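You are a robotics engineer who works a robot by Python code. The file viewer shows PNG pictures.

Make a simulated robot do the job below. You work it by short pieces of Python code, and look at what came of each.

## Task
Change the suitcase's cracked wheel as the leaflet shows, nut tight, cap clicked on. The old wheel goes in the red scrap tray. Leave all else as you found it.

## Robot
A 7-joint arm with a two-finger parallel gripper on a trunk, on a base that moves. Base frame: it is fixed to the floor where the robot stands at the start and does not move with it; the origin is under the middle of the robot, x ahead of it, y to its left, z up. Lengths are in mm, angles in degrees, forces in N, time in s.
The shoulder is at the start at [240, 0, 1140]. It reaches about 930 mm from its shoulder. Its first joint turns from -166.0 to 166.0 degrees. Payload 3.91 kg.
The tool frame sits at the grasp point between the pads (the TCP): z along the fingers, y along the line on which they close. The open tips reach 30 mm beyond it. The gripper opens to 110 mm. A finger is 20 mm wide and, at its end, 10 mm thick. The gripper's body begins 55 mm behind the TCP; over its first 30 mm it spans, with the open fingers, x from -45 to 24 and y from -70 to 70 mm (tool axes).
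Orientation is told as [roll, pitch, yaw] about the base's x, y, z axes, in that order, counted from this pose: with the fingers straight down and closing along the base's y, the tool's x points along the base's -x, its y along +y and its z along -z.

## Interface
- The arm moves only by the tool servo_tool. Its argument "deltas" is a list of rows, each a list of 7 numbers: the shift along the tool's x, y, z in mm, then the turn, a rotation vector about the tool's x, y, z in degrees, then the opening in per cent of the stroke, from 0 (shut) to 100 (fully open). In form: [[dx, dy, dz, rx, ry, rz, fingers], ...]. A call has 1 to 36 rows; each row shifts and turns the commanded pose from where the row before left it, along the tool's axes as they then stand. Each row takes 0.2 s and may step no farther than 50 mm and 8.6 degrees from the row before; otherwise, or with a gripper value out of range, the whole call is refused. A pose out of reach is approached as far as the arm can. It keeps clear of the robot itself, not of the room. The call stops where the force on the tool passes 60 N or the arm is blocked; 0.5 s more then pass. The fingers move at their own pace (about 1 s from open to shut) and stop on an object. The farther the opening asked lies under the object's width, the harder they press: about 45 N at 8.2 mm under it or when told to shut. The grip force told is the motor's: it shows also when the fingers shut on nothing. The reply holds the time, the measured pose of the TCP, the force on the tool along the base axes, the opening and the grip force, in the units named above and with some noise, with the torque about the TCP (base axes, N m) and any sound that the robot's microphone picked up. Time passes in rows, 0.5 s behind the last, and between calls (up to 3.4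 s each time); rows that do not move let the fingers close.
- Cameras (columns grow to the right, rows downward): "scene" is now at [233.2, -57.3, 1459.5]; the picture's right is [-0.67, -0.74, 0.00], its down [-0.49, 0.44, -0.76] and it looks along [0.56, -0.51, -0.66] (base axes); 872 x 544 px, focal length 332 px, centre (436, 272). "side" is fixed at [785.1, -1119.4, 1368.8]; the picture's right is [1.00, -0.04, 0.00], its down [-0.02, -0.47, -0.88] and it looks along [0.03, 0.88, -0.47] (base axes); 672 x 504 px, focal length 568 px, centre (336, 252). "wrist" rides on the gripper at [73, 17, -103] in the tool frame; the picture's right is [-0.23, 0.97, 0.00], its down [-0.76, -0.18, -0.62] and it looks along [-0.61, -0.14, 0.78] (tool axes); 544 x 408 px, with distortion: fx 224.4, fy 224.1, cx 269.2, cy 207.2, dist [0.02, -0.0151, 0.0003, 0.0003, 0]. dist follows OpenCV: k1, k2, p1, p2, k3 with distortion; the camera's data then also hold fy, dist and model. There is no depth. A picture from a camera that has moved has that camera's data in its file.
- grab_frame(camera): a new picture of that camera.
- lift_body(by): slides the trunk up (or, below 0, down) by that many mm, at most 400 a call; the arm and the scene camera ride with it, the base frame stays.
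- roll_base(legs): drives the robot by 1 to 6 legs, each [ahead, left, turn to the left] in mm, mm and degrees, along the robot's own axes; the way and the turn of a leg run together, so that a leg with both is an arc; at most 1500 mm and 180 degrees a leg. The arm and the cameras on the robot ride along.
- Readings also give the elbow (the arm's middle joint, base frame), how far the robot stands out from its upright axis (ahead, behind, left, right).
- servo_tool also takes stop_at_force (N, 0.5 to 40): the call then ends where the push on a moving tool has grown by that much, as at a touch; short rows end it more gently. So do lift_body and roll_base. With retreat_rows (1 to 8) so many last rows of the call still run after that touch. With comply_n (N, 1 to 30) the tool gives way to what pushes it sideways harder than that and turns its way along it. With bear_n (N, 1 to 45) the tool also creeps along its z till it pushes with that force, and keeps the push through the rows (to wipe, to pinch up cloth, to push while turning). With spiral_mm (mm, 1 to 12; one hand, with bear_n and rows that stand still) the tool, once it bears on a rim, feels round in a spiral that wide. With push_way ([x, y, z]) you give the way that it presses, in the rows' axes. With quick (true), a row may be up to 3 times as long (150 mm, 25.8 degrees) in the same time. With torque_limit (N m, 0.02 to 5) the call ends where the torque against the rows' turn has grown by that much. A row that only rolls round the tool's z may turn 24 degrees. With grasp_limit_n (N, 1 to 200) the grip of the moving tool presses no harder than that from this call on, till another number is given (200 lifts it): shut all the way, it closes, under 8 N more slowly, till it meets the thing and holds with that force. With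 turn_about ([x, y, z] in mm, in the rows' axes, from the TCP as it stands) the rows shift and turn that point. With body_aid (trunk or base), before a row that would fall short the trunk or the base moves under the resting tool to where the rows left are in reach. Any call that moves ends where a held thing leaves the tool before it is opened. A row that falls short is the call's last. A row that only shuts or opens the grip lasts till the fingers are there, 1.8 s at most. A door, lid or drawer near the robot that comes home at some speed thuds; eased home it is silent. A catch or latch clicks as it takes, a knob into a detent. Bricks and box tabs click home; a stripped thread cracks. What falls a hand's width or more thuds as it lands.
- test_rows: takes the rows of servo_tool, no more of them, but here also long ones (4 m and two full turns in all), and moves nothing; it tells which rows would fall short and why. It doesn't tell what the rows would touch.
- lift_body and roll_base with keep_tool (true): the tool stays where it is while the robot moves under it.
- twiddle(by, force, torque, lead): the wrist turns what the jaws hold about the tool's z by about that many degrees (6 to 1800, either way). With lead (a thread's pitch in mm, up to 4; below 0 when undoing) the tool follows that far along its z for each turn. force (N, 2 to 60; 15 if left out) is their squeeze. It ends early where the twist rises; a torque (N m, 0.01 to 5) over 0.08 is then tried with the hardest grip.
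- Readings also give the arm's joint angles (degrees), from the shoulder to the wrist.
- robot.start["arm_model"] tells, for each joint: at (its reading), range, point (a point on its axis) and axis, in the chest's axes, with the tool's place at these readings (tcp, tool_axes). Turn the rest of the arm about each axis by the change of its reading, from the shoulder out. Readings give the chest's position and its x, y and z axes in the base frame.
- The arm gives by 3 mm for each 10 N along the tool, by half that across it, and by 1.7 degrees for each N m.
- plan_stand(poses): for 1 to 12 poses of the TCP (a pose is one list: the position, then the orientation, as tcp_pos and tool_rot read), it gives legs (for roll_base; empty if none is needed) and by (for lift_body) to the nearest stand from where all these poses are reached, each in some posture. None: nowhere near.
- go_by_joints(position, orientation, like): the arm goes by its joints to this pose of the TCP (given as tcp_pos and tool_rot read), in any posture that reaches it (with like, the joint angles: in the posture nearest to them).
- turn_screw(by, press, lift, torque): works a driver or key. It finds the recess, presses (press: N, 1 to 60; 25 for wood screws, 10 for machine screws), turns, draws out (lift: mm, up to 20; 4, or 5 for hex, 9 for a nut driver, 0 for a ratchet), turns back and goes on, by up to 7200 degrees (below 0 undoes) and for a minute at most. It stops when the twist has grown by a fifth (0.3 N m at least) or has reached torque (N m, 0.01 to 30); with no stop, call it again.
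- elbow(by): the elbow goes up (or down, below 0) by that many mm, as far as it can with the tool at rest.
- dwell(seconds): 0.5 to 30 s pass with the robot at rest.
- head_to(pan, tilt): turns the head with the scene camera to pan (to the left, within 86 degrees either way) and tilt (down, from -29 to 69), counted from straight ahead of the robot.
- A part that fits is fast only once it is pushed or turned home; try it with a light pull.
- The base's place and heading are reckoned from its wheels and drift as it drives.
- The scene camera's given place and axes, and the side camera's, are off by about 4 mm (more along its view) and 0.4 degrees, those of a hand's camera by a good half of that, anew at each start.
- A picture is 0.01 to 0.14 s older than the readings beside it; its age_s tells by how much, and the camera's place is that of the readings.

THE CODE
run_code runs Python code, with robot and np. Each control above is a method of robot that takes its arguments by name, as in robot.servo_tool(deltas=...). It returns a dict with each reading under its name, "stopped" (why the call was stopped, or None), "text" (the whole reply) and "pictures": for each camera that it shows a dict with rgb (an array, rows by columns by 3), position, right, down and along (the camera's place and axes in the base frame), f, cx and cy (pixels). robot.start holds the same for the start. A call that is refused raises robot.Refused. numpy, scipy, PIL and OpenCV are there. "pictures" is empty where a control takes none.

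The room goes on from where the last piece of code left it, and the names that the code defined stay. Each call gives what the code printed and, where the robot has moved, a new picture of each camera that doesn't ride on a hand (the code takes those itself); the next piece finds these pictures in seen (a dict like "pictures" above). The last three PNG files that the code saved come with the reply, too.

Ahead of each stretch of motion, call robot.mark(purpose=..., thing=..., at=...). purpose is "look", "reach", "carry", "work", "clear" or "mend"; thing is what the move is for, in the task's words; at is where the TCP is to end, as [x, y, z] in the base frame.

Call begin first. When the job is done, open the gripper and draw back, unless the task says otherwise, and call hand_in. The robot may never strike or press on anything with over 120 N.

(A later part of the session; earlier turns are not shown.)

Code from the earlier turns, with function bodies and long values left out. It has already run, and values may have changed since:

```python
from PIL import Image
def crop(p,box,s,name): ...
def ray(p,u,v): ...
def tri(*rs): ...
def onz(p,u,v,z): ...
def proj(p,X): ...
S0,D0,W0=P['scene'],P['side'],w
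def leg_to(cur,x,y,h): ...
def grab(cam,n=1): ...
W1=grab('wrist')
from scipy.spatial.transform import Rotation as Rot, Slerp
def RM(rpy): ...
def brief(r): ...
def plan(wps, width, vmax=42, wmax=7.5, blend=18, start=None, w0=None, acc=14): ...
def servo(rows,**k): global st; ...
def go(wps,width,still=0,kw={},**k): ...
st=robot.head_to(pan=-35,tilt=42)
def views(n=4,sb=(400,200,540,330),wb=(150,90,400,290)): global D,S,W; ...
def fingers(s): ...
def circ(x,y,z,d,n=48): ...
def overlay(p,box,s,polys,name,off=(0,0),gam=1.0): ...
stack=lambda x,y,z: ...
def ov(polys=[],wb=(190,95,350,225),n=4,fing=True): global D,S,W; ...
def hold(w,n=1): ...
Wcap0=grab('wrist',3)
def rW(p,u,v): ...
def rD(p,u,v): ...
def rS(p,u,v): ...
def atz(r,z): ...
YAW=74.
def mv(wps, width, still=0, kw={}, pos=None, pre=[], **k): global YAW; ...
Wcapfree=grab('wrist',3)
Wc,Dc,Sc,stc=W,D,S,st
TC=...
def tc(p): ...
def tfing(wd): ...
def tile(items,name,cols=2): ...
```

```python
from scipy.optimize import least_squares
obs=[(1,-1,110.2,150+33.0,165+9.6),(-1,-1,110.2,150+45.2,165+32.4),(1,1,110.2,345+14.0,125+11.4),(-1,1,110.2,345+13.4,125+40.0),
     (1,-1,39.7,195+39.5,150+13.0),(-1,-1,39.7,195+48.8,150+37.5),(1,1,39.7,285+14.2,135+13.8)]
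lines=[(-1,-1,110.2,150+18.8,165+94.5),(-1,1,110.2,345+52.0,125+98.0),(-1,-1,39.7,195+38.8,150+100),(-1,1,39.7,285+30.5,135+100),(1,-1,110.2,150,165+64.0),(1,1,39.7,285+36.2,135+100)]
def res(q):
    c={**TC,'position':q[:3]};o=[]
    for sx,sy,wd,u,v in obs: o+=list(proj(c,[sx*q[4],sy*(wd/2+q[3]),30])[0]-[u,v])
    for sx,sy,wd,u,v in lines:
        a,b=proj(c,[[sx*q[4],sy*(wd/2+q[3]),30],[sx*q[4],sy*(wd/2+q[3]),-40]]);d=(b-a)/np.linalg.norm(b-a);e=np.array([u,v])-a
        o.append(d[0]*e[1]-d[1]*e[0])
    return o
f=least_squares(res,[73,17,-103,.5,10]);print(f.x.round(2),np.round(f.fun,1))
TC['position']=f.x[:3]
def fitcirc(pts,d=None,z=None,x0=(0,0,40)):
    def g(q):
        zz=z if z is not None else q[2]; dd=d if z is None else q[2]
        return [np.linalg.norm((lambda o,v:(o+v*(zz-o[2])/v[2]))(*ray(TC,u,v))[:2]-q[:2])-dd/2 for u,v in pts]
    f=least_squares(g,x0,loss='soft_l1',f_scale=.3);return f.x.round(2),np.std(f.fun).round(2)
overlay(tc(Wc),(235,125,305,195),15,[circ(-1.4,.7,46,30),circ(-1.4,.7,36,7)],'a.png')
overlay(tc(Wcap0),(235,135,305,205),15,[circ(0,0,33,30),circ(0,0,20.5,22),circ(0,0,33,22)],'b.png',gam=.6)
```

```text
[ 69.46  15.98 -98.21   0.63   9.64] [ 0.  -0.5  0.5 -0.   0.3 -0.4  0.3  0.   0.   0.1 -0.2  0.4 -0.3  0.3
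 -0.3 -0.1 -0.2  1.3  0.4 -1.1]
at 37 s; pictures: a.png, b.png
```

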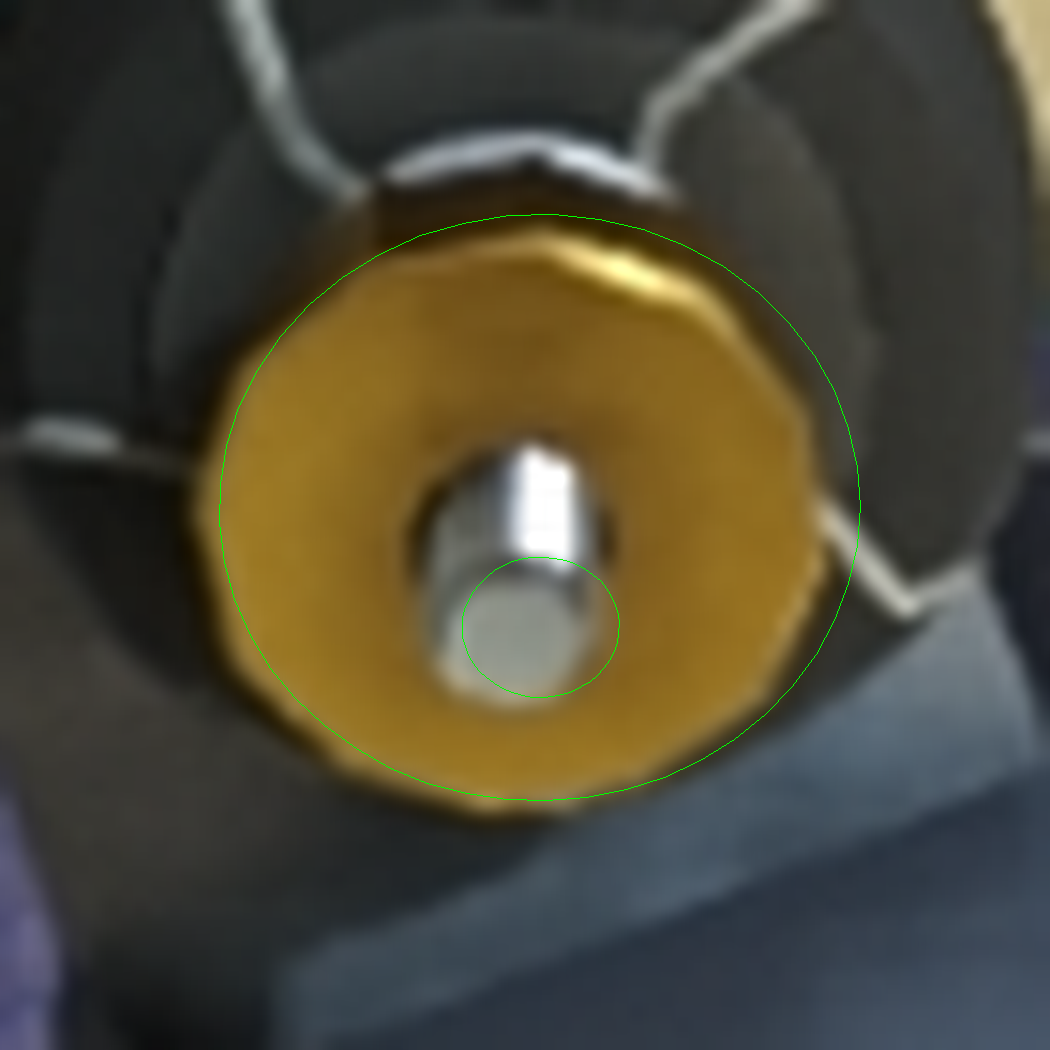

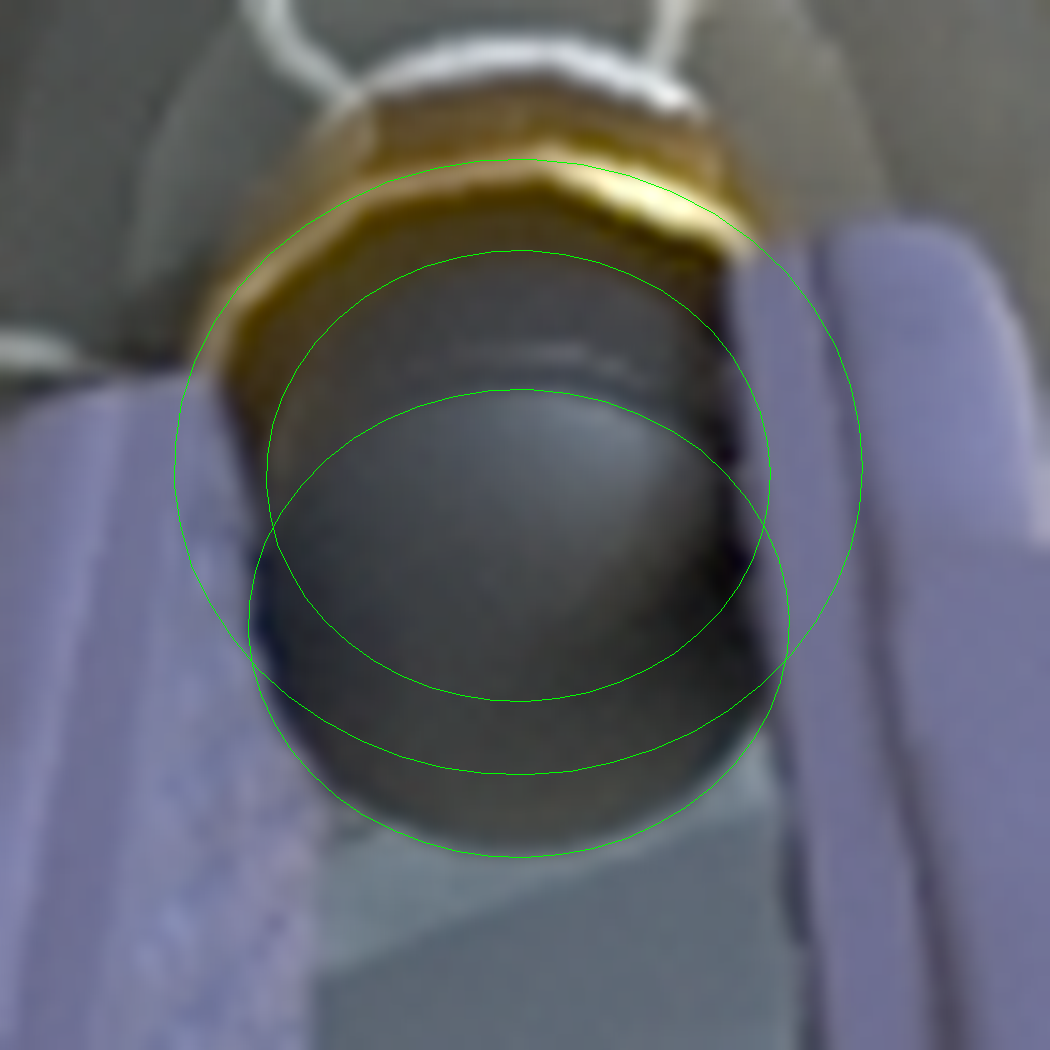

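```python
V=np.array([(540,232),(703,288),(806,410),(830,560),(770,700),(640,785),(480,818),(335,770),(228,660),(195,510),(238,365),(372,265)])/15+[235,125]
for z in (44,45,46):
    Q=np.array([atz(ray(TC,*v),z)[:2] for v in V]); c=Q.mean(0); q=Q-c
    print(z,c.round(2),2*np.linalg.norm(q,axis=1).mean().round(2),(np.degrees(np.arctan2(q[:,1],q[:,0]))%30).round(0))
print(atz(ray(TC,235+518/15,125+640/15),35.5))
```

```text
44 [-0.82 -0.53] 29.68 [18. 18. 17. 17. 18. 18. 19. 18. 18. 19. 18. 18.]
45 [-1.31 -0.65] 29.86 [18. 18. 18. 17. 18. 18. 19. 18. 18. 19. 18. 18.]
46 [-1.79 -0.77] 30.08 [18. 18. 18. 17. 17. 18. 19. 18. 18. 19. 18. 18.]
[-1.5 -0.4 35.5]
at 37 s; pictures: none, as the robot has not moved
```

```python
def rel(d,width,rz=0,n=None,step=8):
    d=np.array(d,float); n=n or max(1,int(np.ceil(np.linalg.norm(d)/step)))
    R=np.eye(3); rows=[]
    for i in range(n):
        rows.append([float(a) for a in (*(R.T@d/n),0,0,rz/n,width/1.1)]); R=R@Rot.from_euler('z',rz/n,degrees=True).as_matrix()
    return rows
servo(rel([-1.5,-.6,23.5],40,rz=3),grasp_limit_n=200); YAW=71.
def tov(polys=[],wb=(225,120,315,210),n=4,sb=(420,225,500,315)):
    global W,D
    W=grab('wrist',n);D=grab('side',n)
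    s=int(1100/(wb[2]-wb[0]))
    overlay(tc(W),wb,s,polys,'a.png',gam=.7)
    overlay(D,sb,12,[],'b.png',gam=.7); print('wrist',wb,s,'side',sb,12)
tov([circ(0,0,22,30),circ(0,0,12,7)]); Wn0,Dn0,stn0=W,D,st
```

```text
time: 38.4 | tcp_pos: [942.2, -566.6, 1067.5] | tool_rot: [0.2, 0.3, 71.3] | contact_force: [0.7, -0.1, -0.3] | wrist_torque: [0.0, -0.03, -0.01] | width: 39.6 | grip_force: 0.0 | joint angles: [12.6, 105.6, 94.9, 56.6, 74.0, 94.4, 34.2] | elbow: [817.6, -228.5, 1237.4] | joints allow a turn about the tool's z of: [130.0, -210.0] | chest position: [396.8, -80.3, 1140.5] | stopped: None
wrist (225, 120, 315, 210) 12 side (420, 225, 500, 315) 12
at 38 s; pictures: scene, side, a.png, b.png
```

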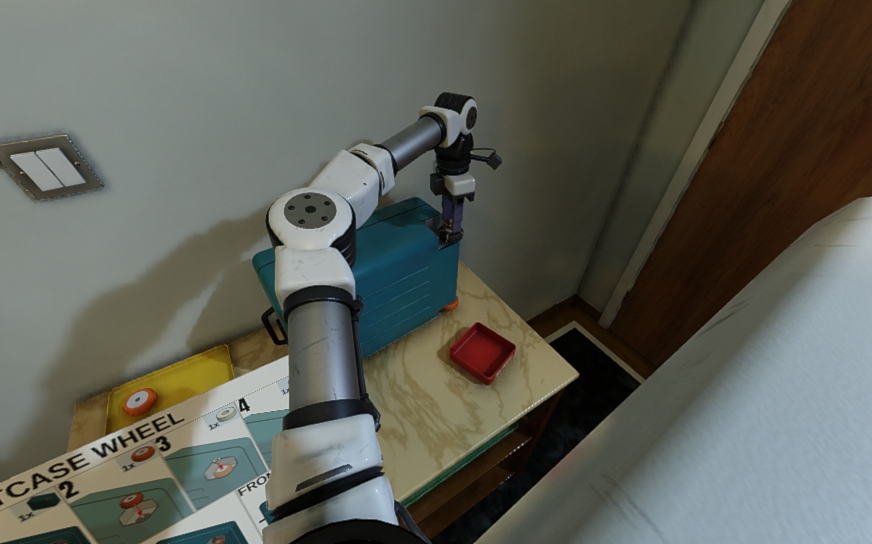

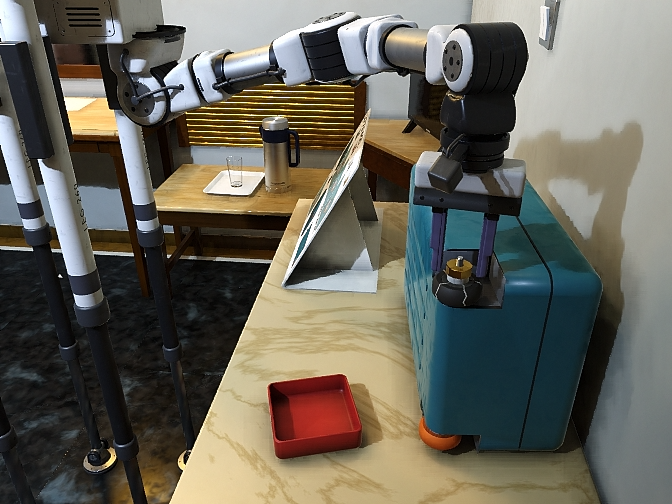

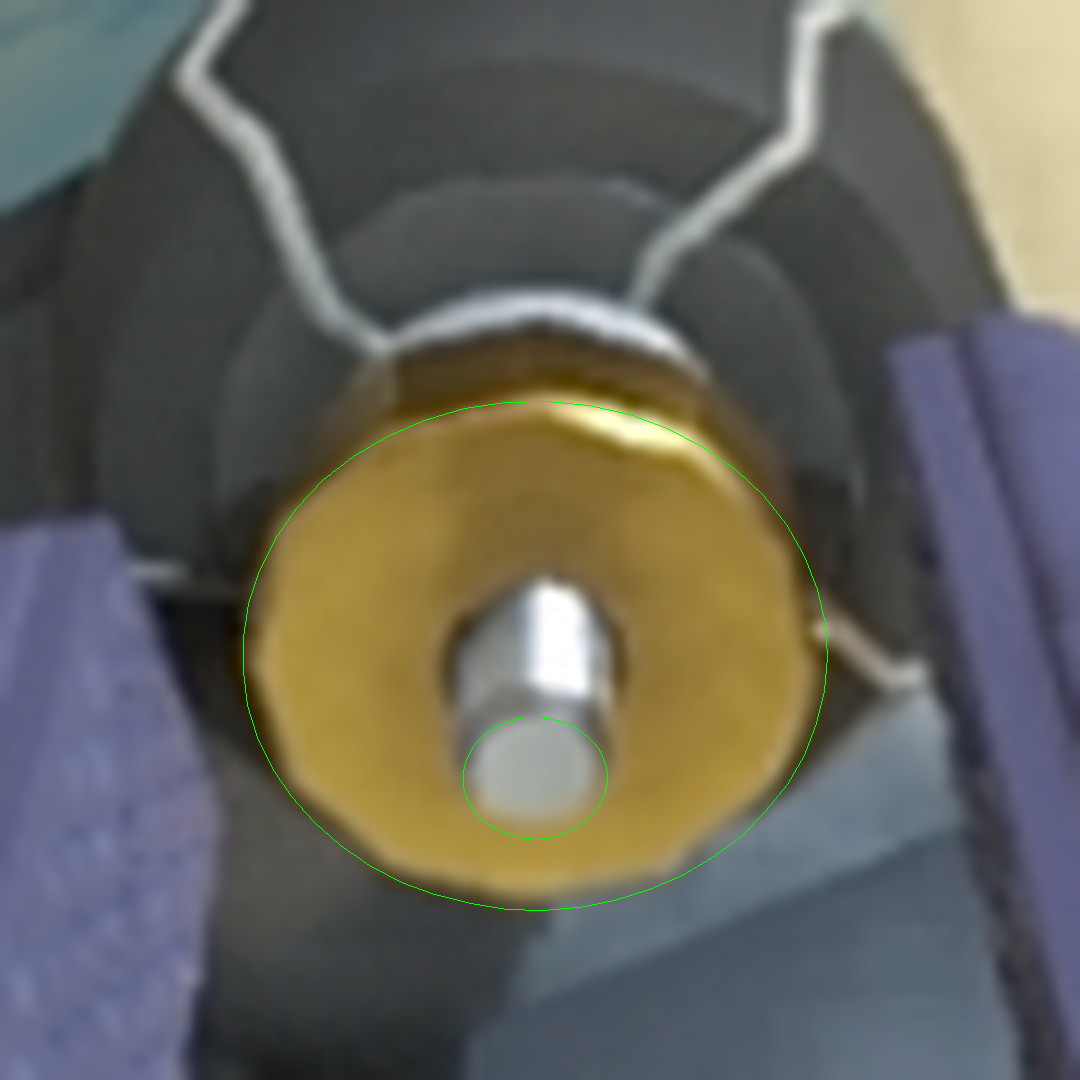

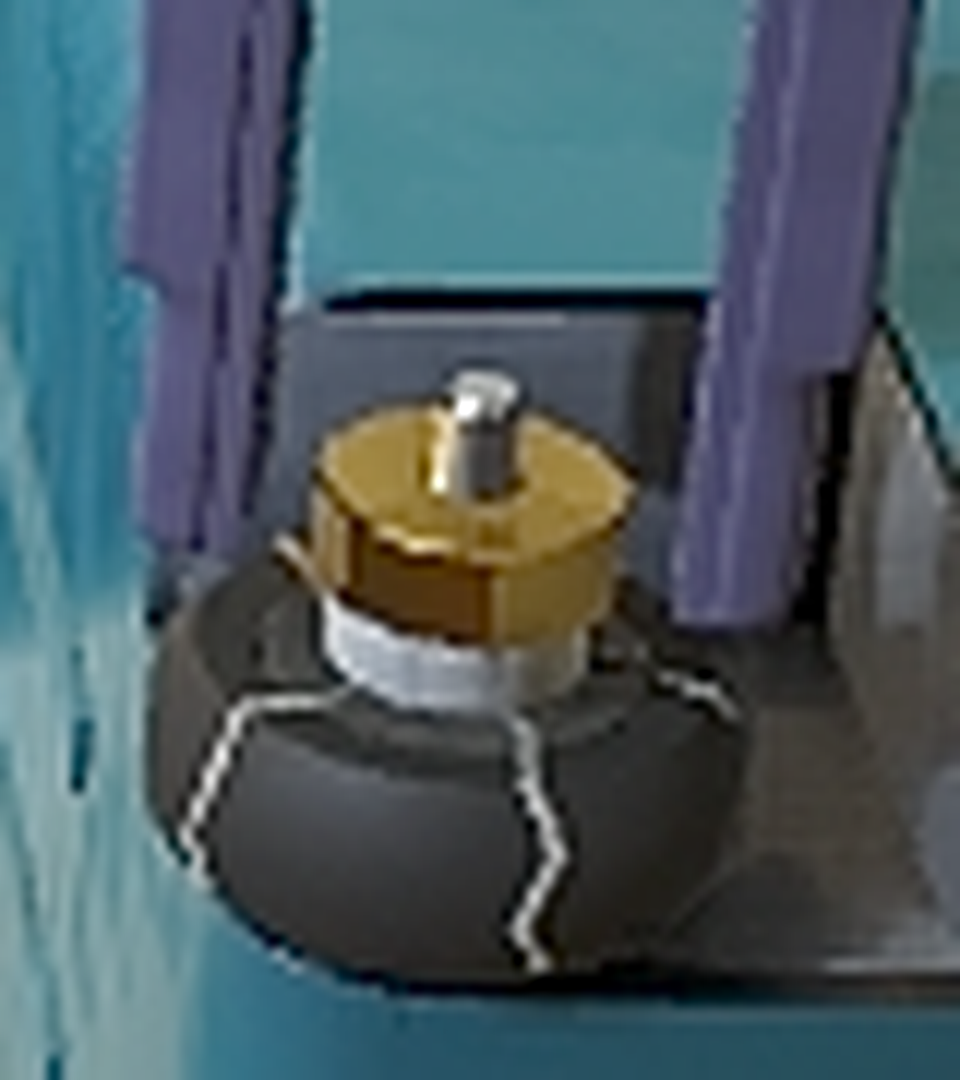

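```python
robot.mark(purpose='work',thing='nut',at=[942.5,-566.6,1069])
st=robot.twiddle(by=-360,force=40,torque=1.0,lead=-1.25); brief(st)
tov([circ(0,0,23,30),circ(0,0,13,7)]); Wn1,Dn1,stn1=W,D,st
```

```text
time: 50.8 | tcp_pos: [944.4, -566.1, 1072.7] | tool_rot: [0.3, -0.1, -108.9] | contact_force: [0.5, 0.0, -0.3] | mean force: [-0.63, 0.25, -2.31] | wrist_torque: [0.02, -0.03, 0.03] | width: 44.1 | grip_force: 0.0 | joint angles: [13.6, 111.5, 105.5, 56.9, 64.0, 89.2, -143.8] | elbow: [803.4, -228.6, 1264.1] | chest position: [396.9, -80.4, 1140.5] | fingers rolled: -360.0 | strokes: 3 | stopped: None
wrist (225, 120, 315, 210) 12 side (420, 225, 500, 315) 12
at 51 s; pictures: scene, side, a.png, b.png
```

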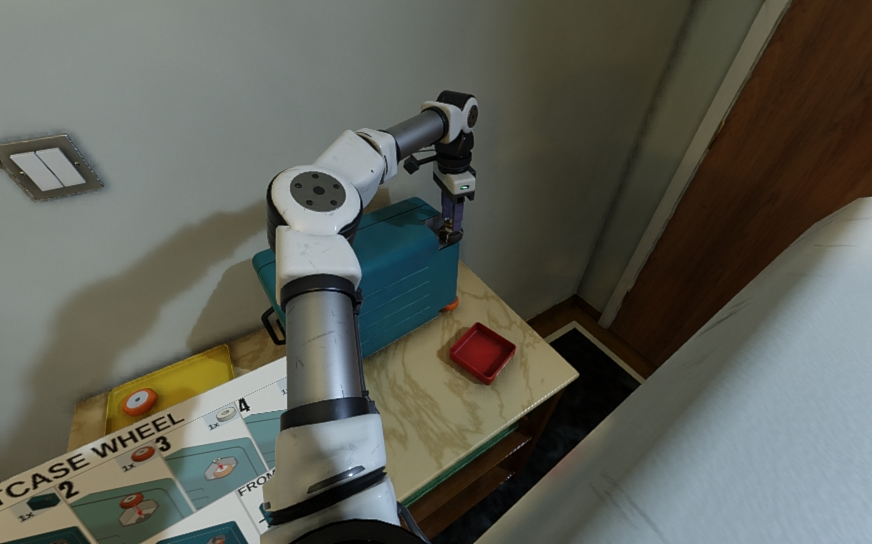

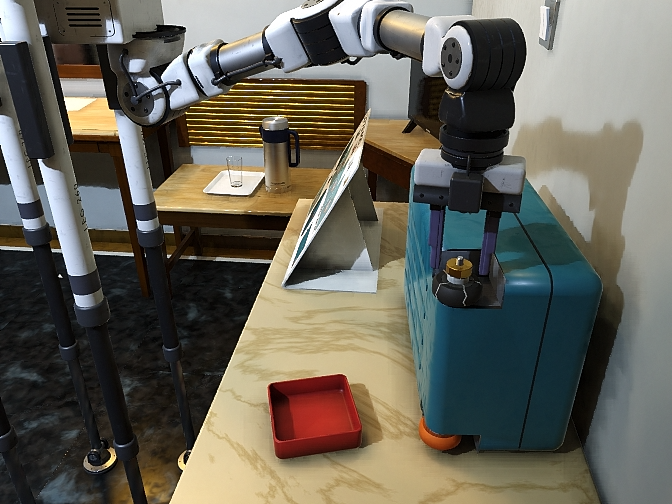

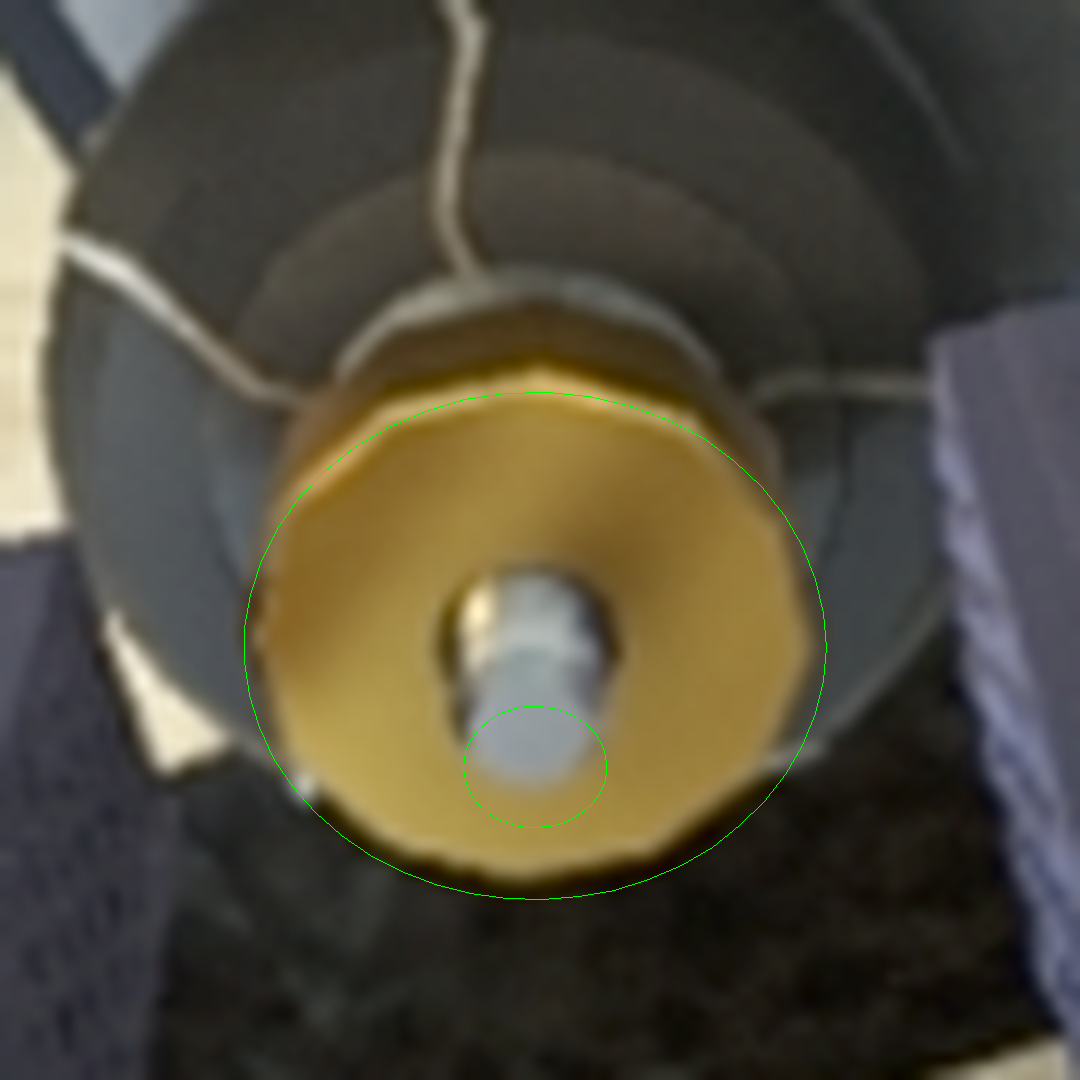

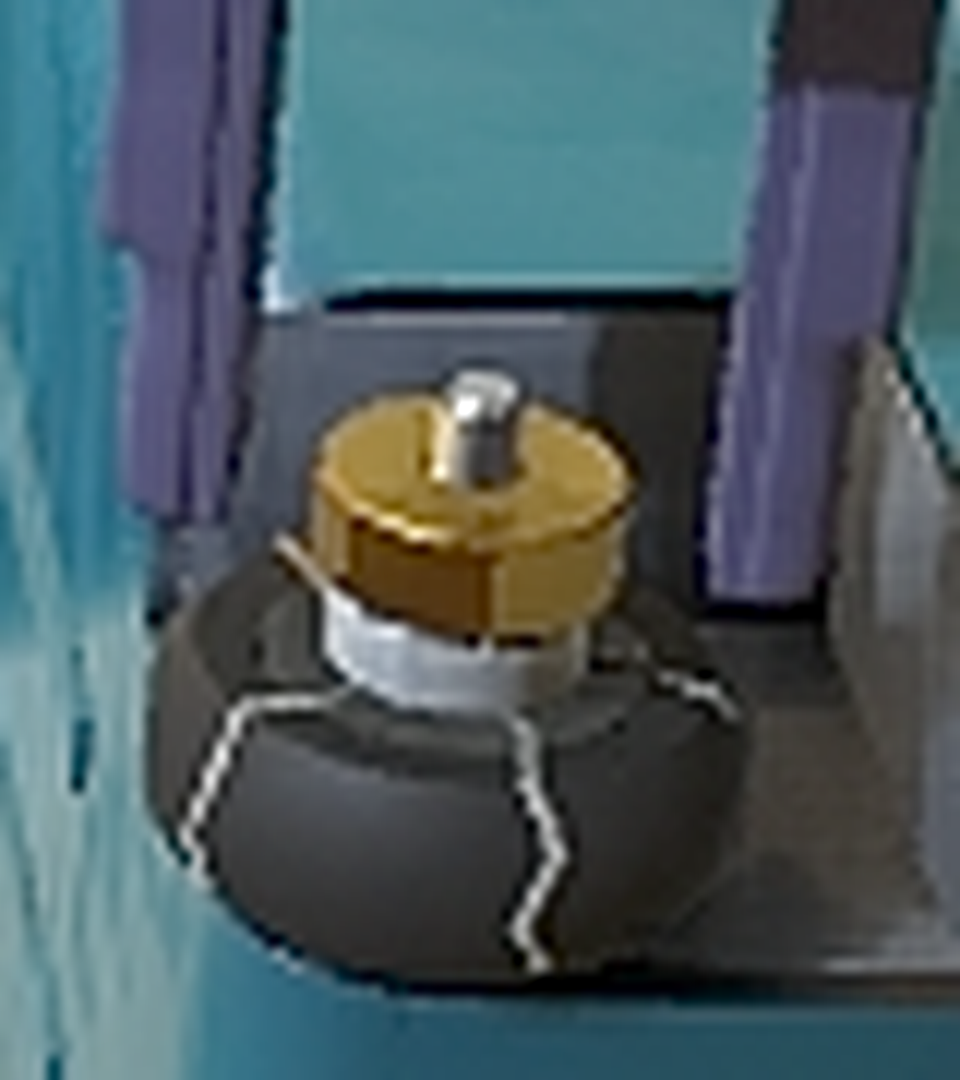

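```python
servo([[0,0,2.8,0,0,8,38/1.1]]+[[0,0,0,0,0,21.5,38/1.1]]*8)
Wt=grab('wrist',2); overlay(tc(Wt),(225,120,315,210),8,[circ(0,0,22,30)],'c.png')
st=robot.twiddle(by=-1080,force=20,lead=-1.25); brief(st)
tov([circ(0,0,23,30),circ(0,0,13,7)]); Wn2,Dn2,stn2=W,D,st
```

```text
time: 53.0 | tcp_pos: [944.9, -565.6, 1068.3] | tool_rot: [-0.6, 0.3, 71.1] | contact_force: [-0.3, -0.9, -0.3] | wrist_torque: [0.01, 0.02, -0.03] | width: 37.9 | grip_force: 0.2 | joint angles: [12.1, 104.4, 92.4, 57.6, 76.8, 95.2, 33.6] | elbow: [816.0, -225.6, 1227.8] | joints allow a turn about the tool's z of: [130.0, -210.0] | chest position: [396.8, -80.3, 1140.5] | stopped: None
time: 96.0 | tcp_pos: [944.7, -568.0, 1073.4] | tool_rot: [-0.3, 0.6, -108.5] | contact_force: [0.6, 0.2, -0.2] | mean force: [-0.41, 0.36, -2.13] | wrist_torque: [-0.04, -0.02, -0.01] | width: 44.4 | grip_force: 0.1 | joint angles: [14.1, 108.8, 100.6, 55.1, 68.8, 93.1, -144.6] | elbow: [810.9, -236.5, 1252.4] | chest position: [396.9, -80.4, 1140.5] | fingers rolled: -1080.0 | strokes: 7 | stopped: None
wrist (225, 120, 315, 210) 12 side (420, 225, 500, 315) 12
at 96 s; pictures: scene, side, c.png, a.png, b.png
```

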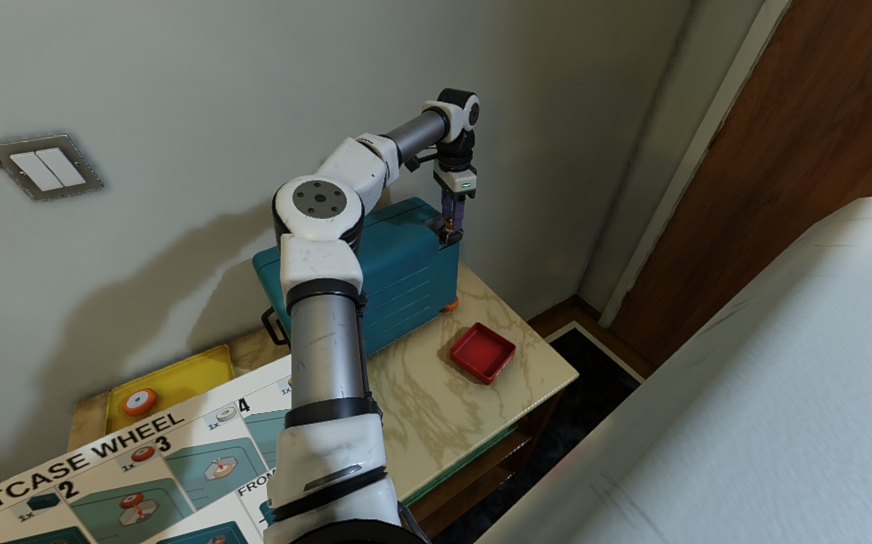

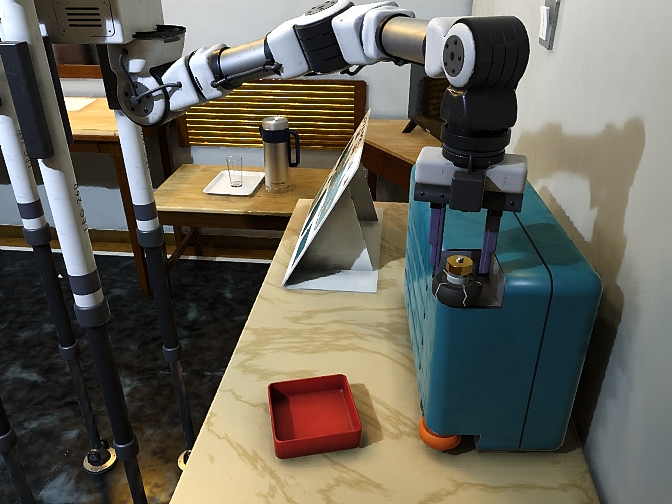

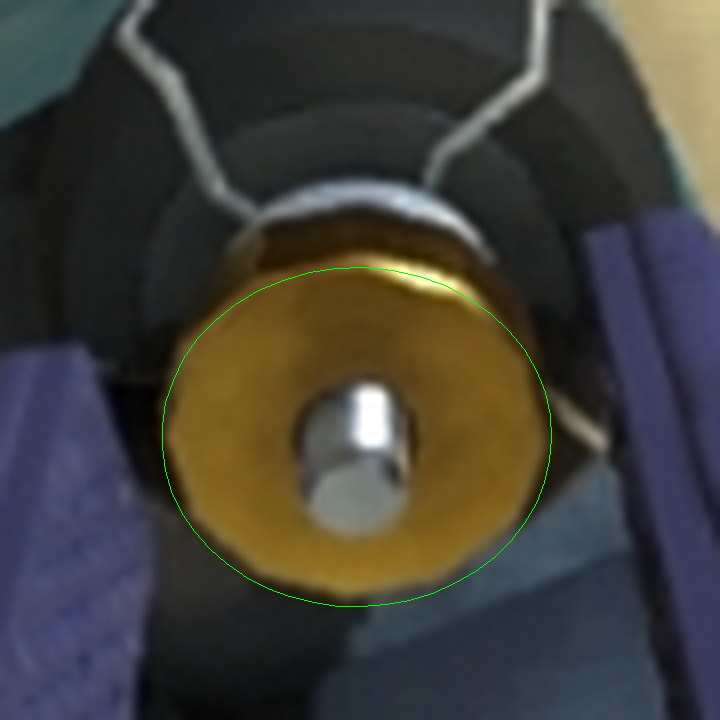

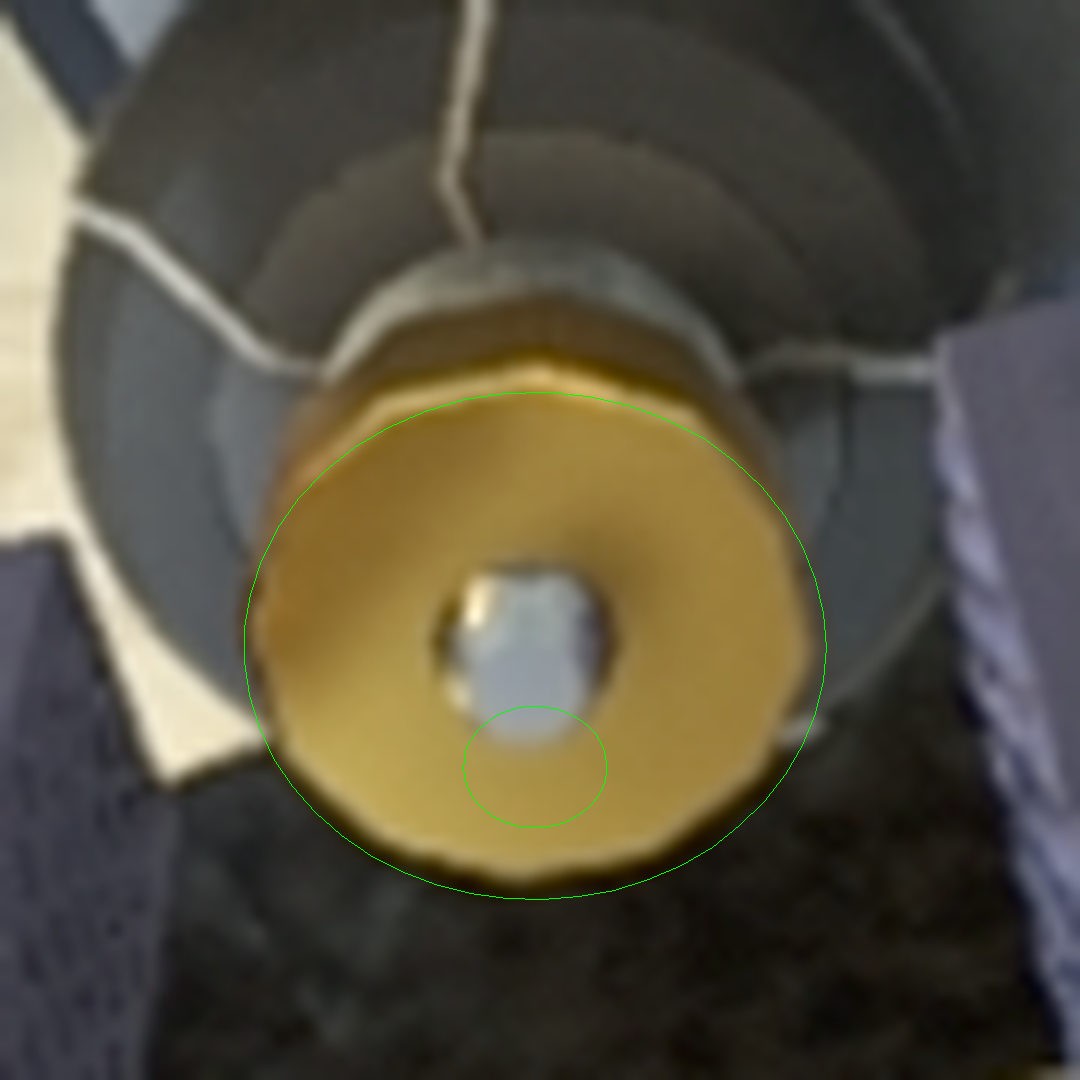

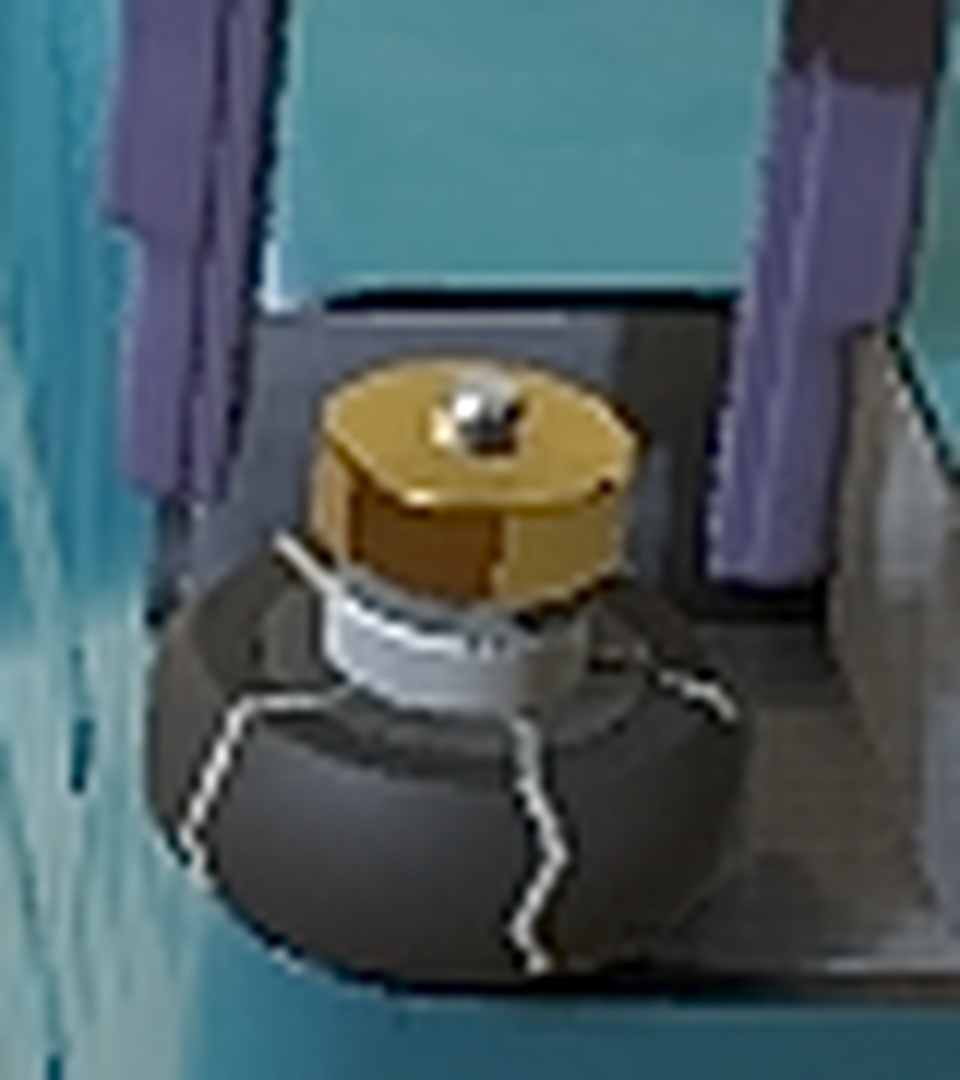

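```python
servo([[0,0,1.0,0,0,8,38/1.1]]+[[0,0,0,0,0,21.5,38/1.1]]*8)
st=robot.twiddle(by=-1800,force=20,lead=-1.25); brief(st)
tov([circ(0,0,23,30),circ(0,0,13,7)]); Wn3,Dn3,stn3=W,D,st
```

```text
time: 98.3 | tcp_pos: [942.2, -567.7, 1072.1] | tool_rot: [0.2, -0.7, 71.3] | contact_force: [-0.7, 0.1, -0.2] | wrist_torque: [-0.02, -0.01, 0.01] | width: 37.5 | grip_force: 0.1 | joint angles: [13.4, 103.4, 90.3, 55.6, 78.8, 98.1, 33.8] | elbow: [817.9, -236.0, 1221.8] | joints allow a turn about the tool's z of: [130.0, -210.0] | chest position: [396.7, -80.3, 1140.5] | stopped: None
time: 104.7 | tcp_pos: [943.4, -567.0, 1076.9] | tool_rot: [-0.1, 0.7, -98.8] | contact_force: [0.4, -1.0, -0.7] | wrist_torque: [0.02, -0.02, -0.01] | width: 28.6 | grip_force: 17.7 | joint angles: [14.1, 109.3, 100.9, 54.9, 68.3, 93.2, -154.3] | elbow: [805.6, -236.8, 1254.8] | chest position: [396.8, -80.4, 1140.5] | fingers rolled: -190.0 | strokes: 2 | stopped: it has come off its thread and is still held | stopped: it has come off its thread and is still held
wrist (225, 120, 315, 210) 12 side (420, 225, 500, 315) 12
at 105 s; pictures: scene, side, a.png, b.png
```

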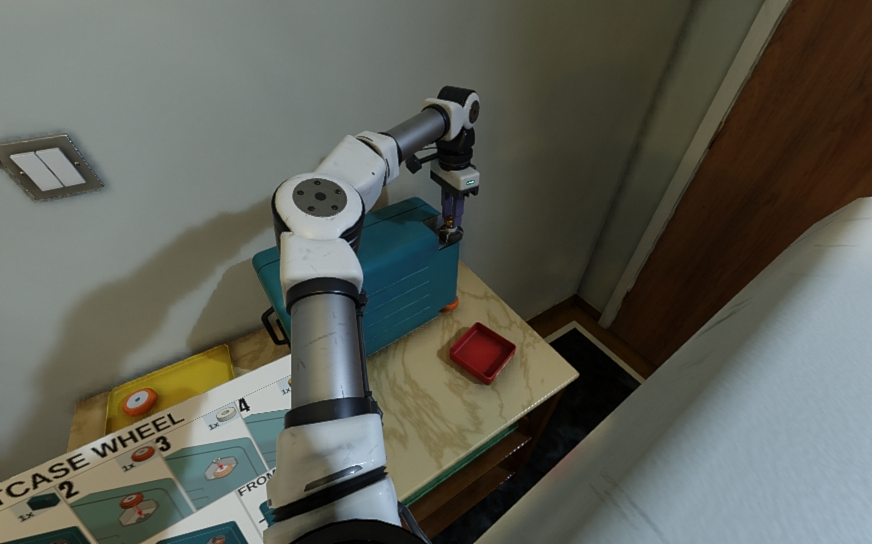

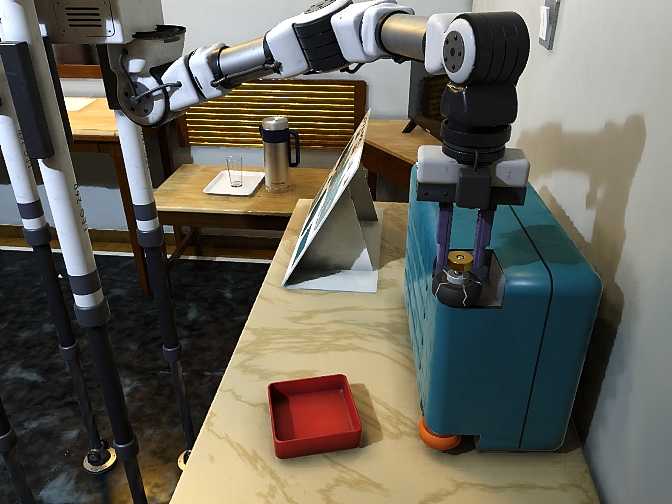

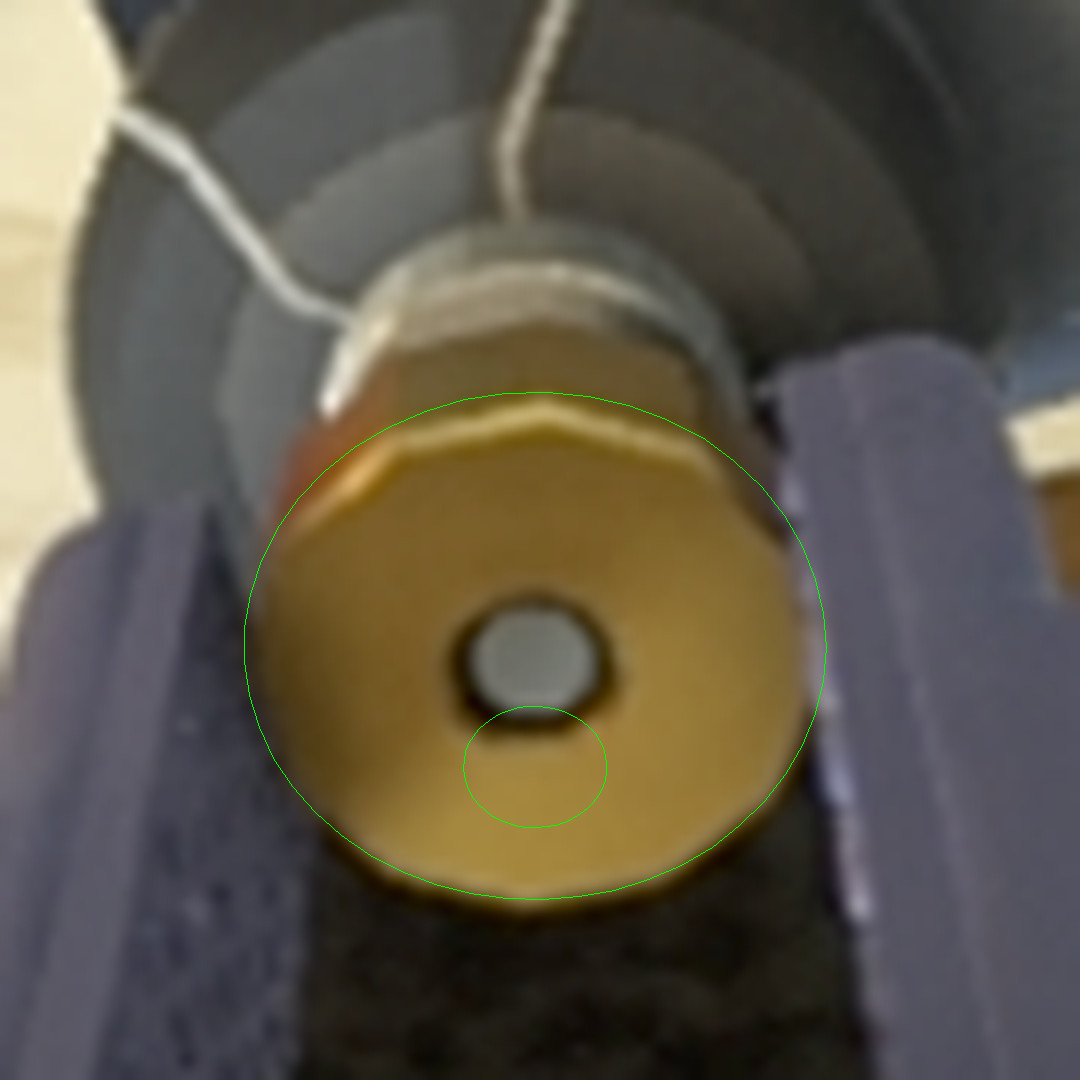

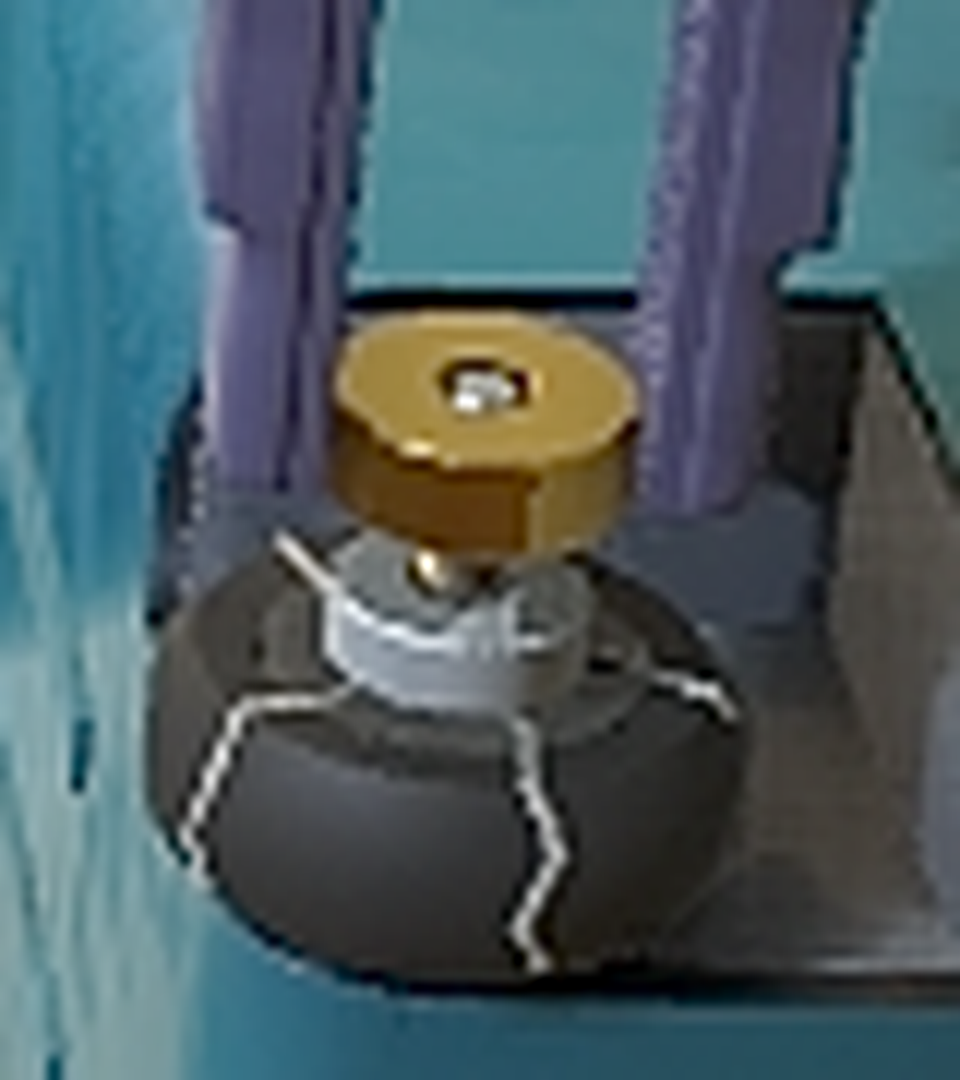

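```python
YAW=261.
robot.mark(purpose='carry',thing='nut',at=[1006,-400,1071])
x,y,z=st['tcp_pos']
mv([[x,y,1110],[1006,-400,1104],[1006,-400,1078]],24,blend=7,acc=10,pos=[x,y,z+13],pre=[[0,0,-3,0,0,0,24/1.1],[0,0,-4.5,0,0,0,24/1.1],[0,0,-5.5,0,0,0,24/1.1]])
servo([[0,0,1.2,0,0,0,24/1.1]]*10,stop_at_force=2.5)
tov([circ(0,0,22,30)],sb=(435,160,515,250)); st_nutset=st; Wnutset=W
```

```text
time: 107.6 | tcp_pos: [1005.5, -399.3, 1080.9] | tool_rot: [-0.1, 0.7, -98.8] | contact_force: [0.8, 0.2, 0.1] | wrist_torque: [-0.01, 0.01, 0.0] | width: 27.9 | grip_force: 25.7 | joint angles: [-12.1, 112.6, 97.2, 74.9, 66.6, 90.0, -147.8] | elbow: [834.1, -86.6, 1272.7] | joints allow a turn about the tool's z of: [320.0, -30.0] | chest position: [396.8, -80.4, 1140.5] | stopped: None
time: 109.8 | tcp_pos: [1005.6, -400.9, 1072.6] | tool_rot: [-0.1, 0.7, -98.8] | contact_force: [-0.7, -0.2, 0.8] | wrist_torque: [-0.01, 0.05, -0.03] | width: 27.9 | grip_force: 26.1 | joint angles: [-12.1, 112.1, 97.5, 75.4, 67.0, 89.4, -148.1] | elbow: [835.3, -82.6, 1272.8] | joints allow a turn about the tool's z of: [320.0, -30.0] | chest position: [396.7, -80.3, 1140.5] | stopped in row 9: the force on the tool changed by as much as was asked; the commanded pose now lies on the row's line, as far along as the tool got | stopped: stopped in row 9: the force on the tool changed by as much as was asked; the commanded pose now lies on the row's line, as far along as the tool got
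wrist (225, 120, 315, 210) 12 side (435, 160, 515, 250) 12
at 110 s; pictures: scene, side, a.png, b.png
```

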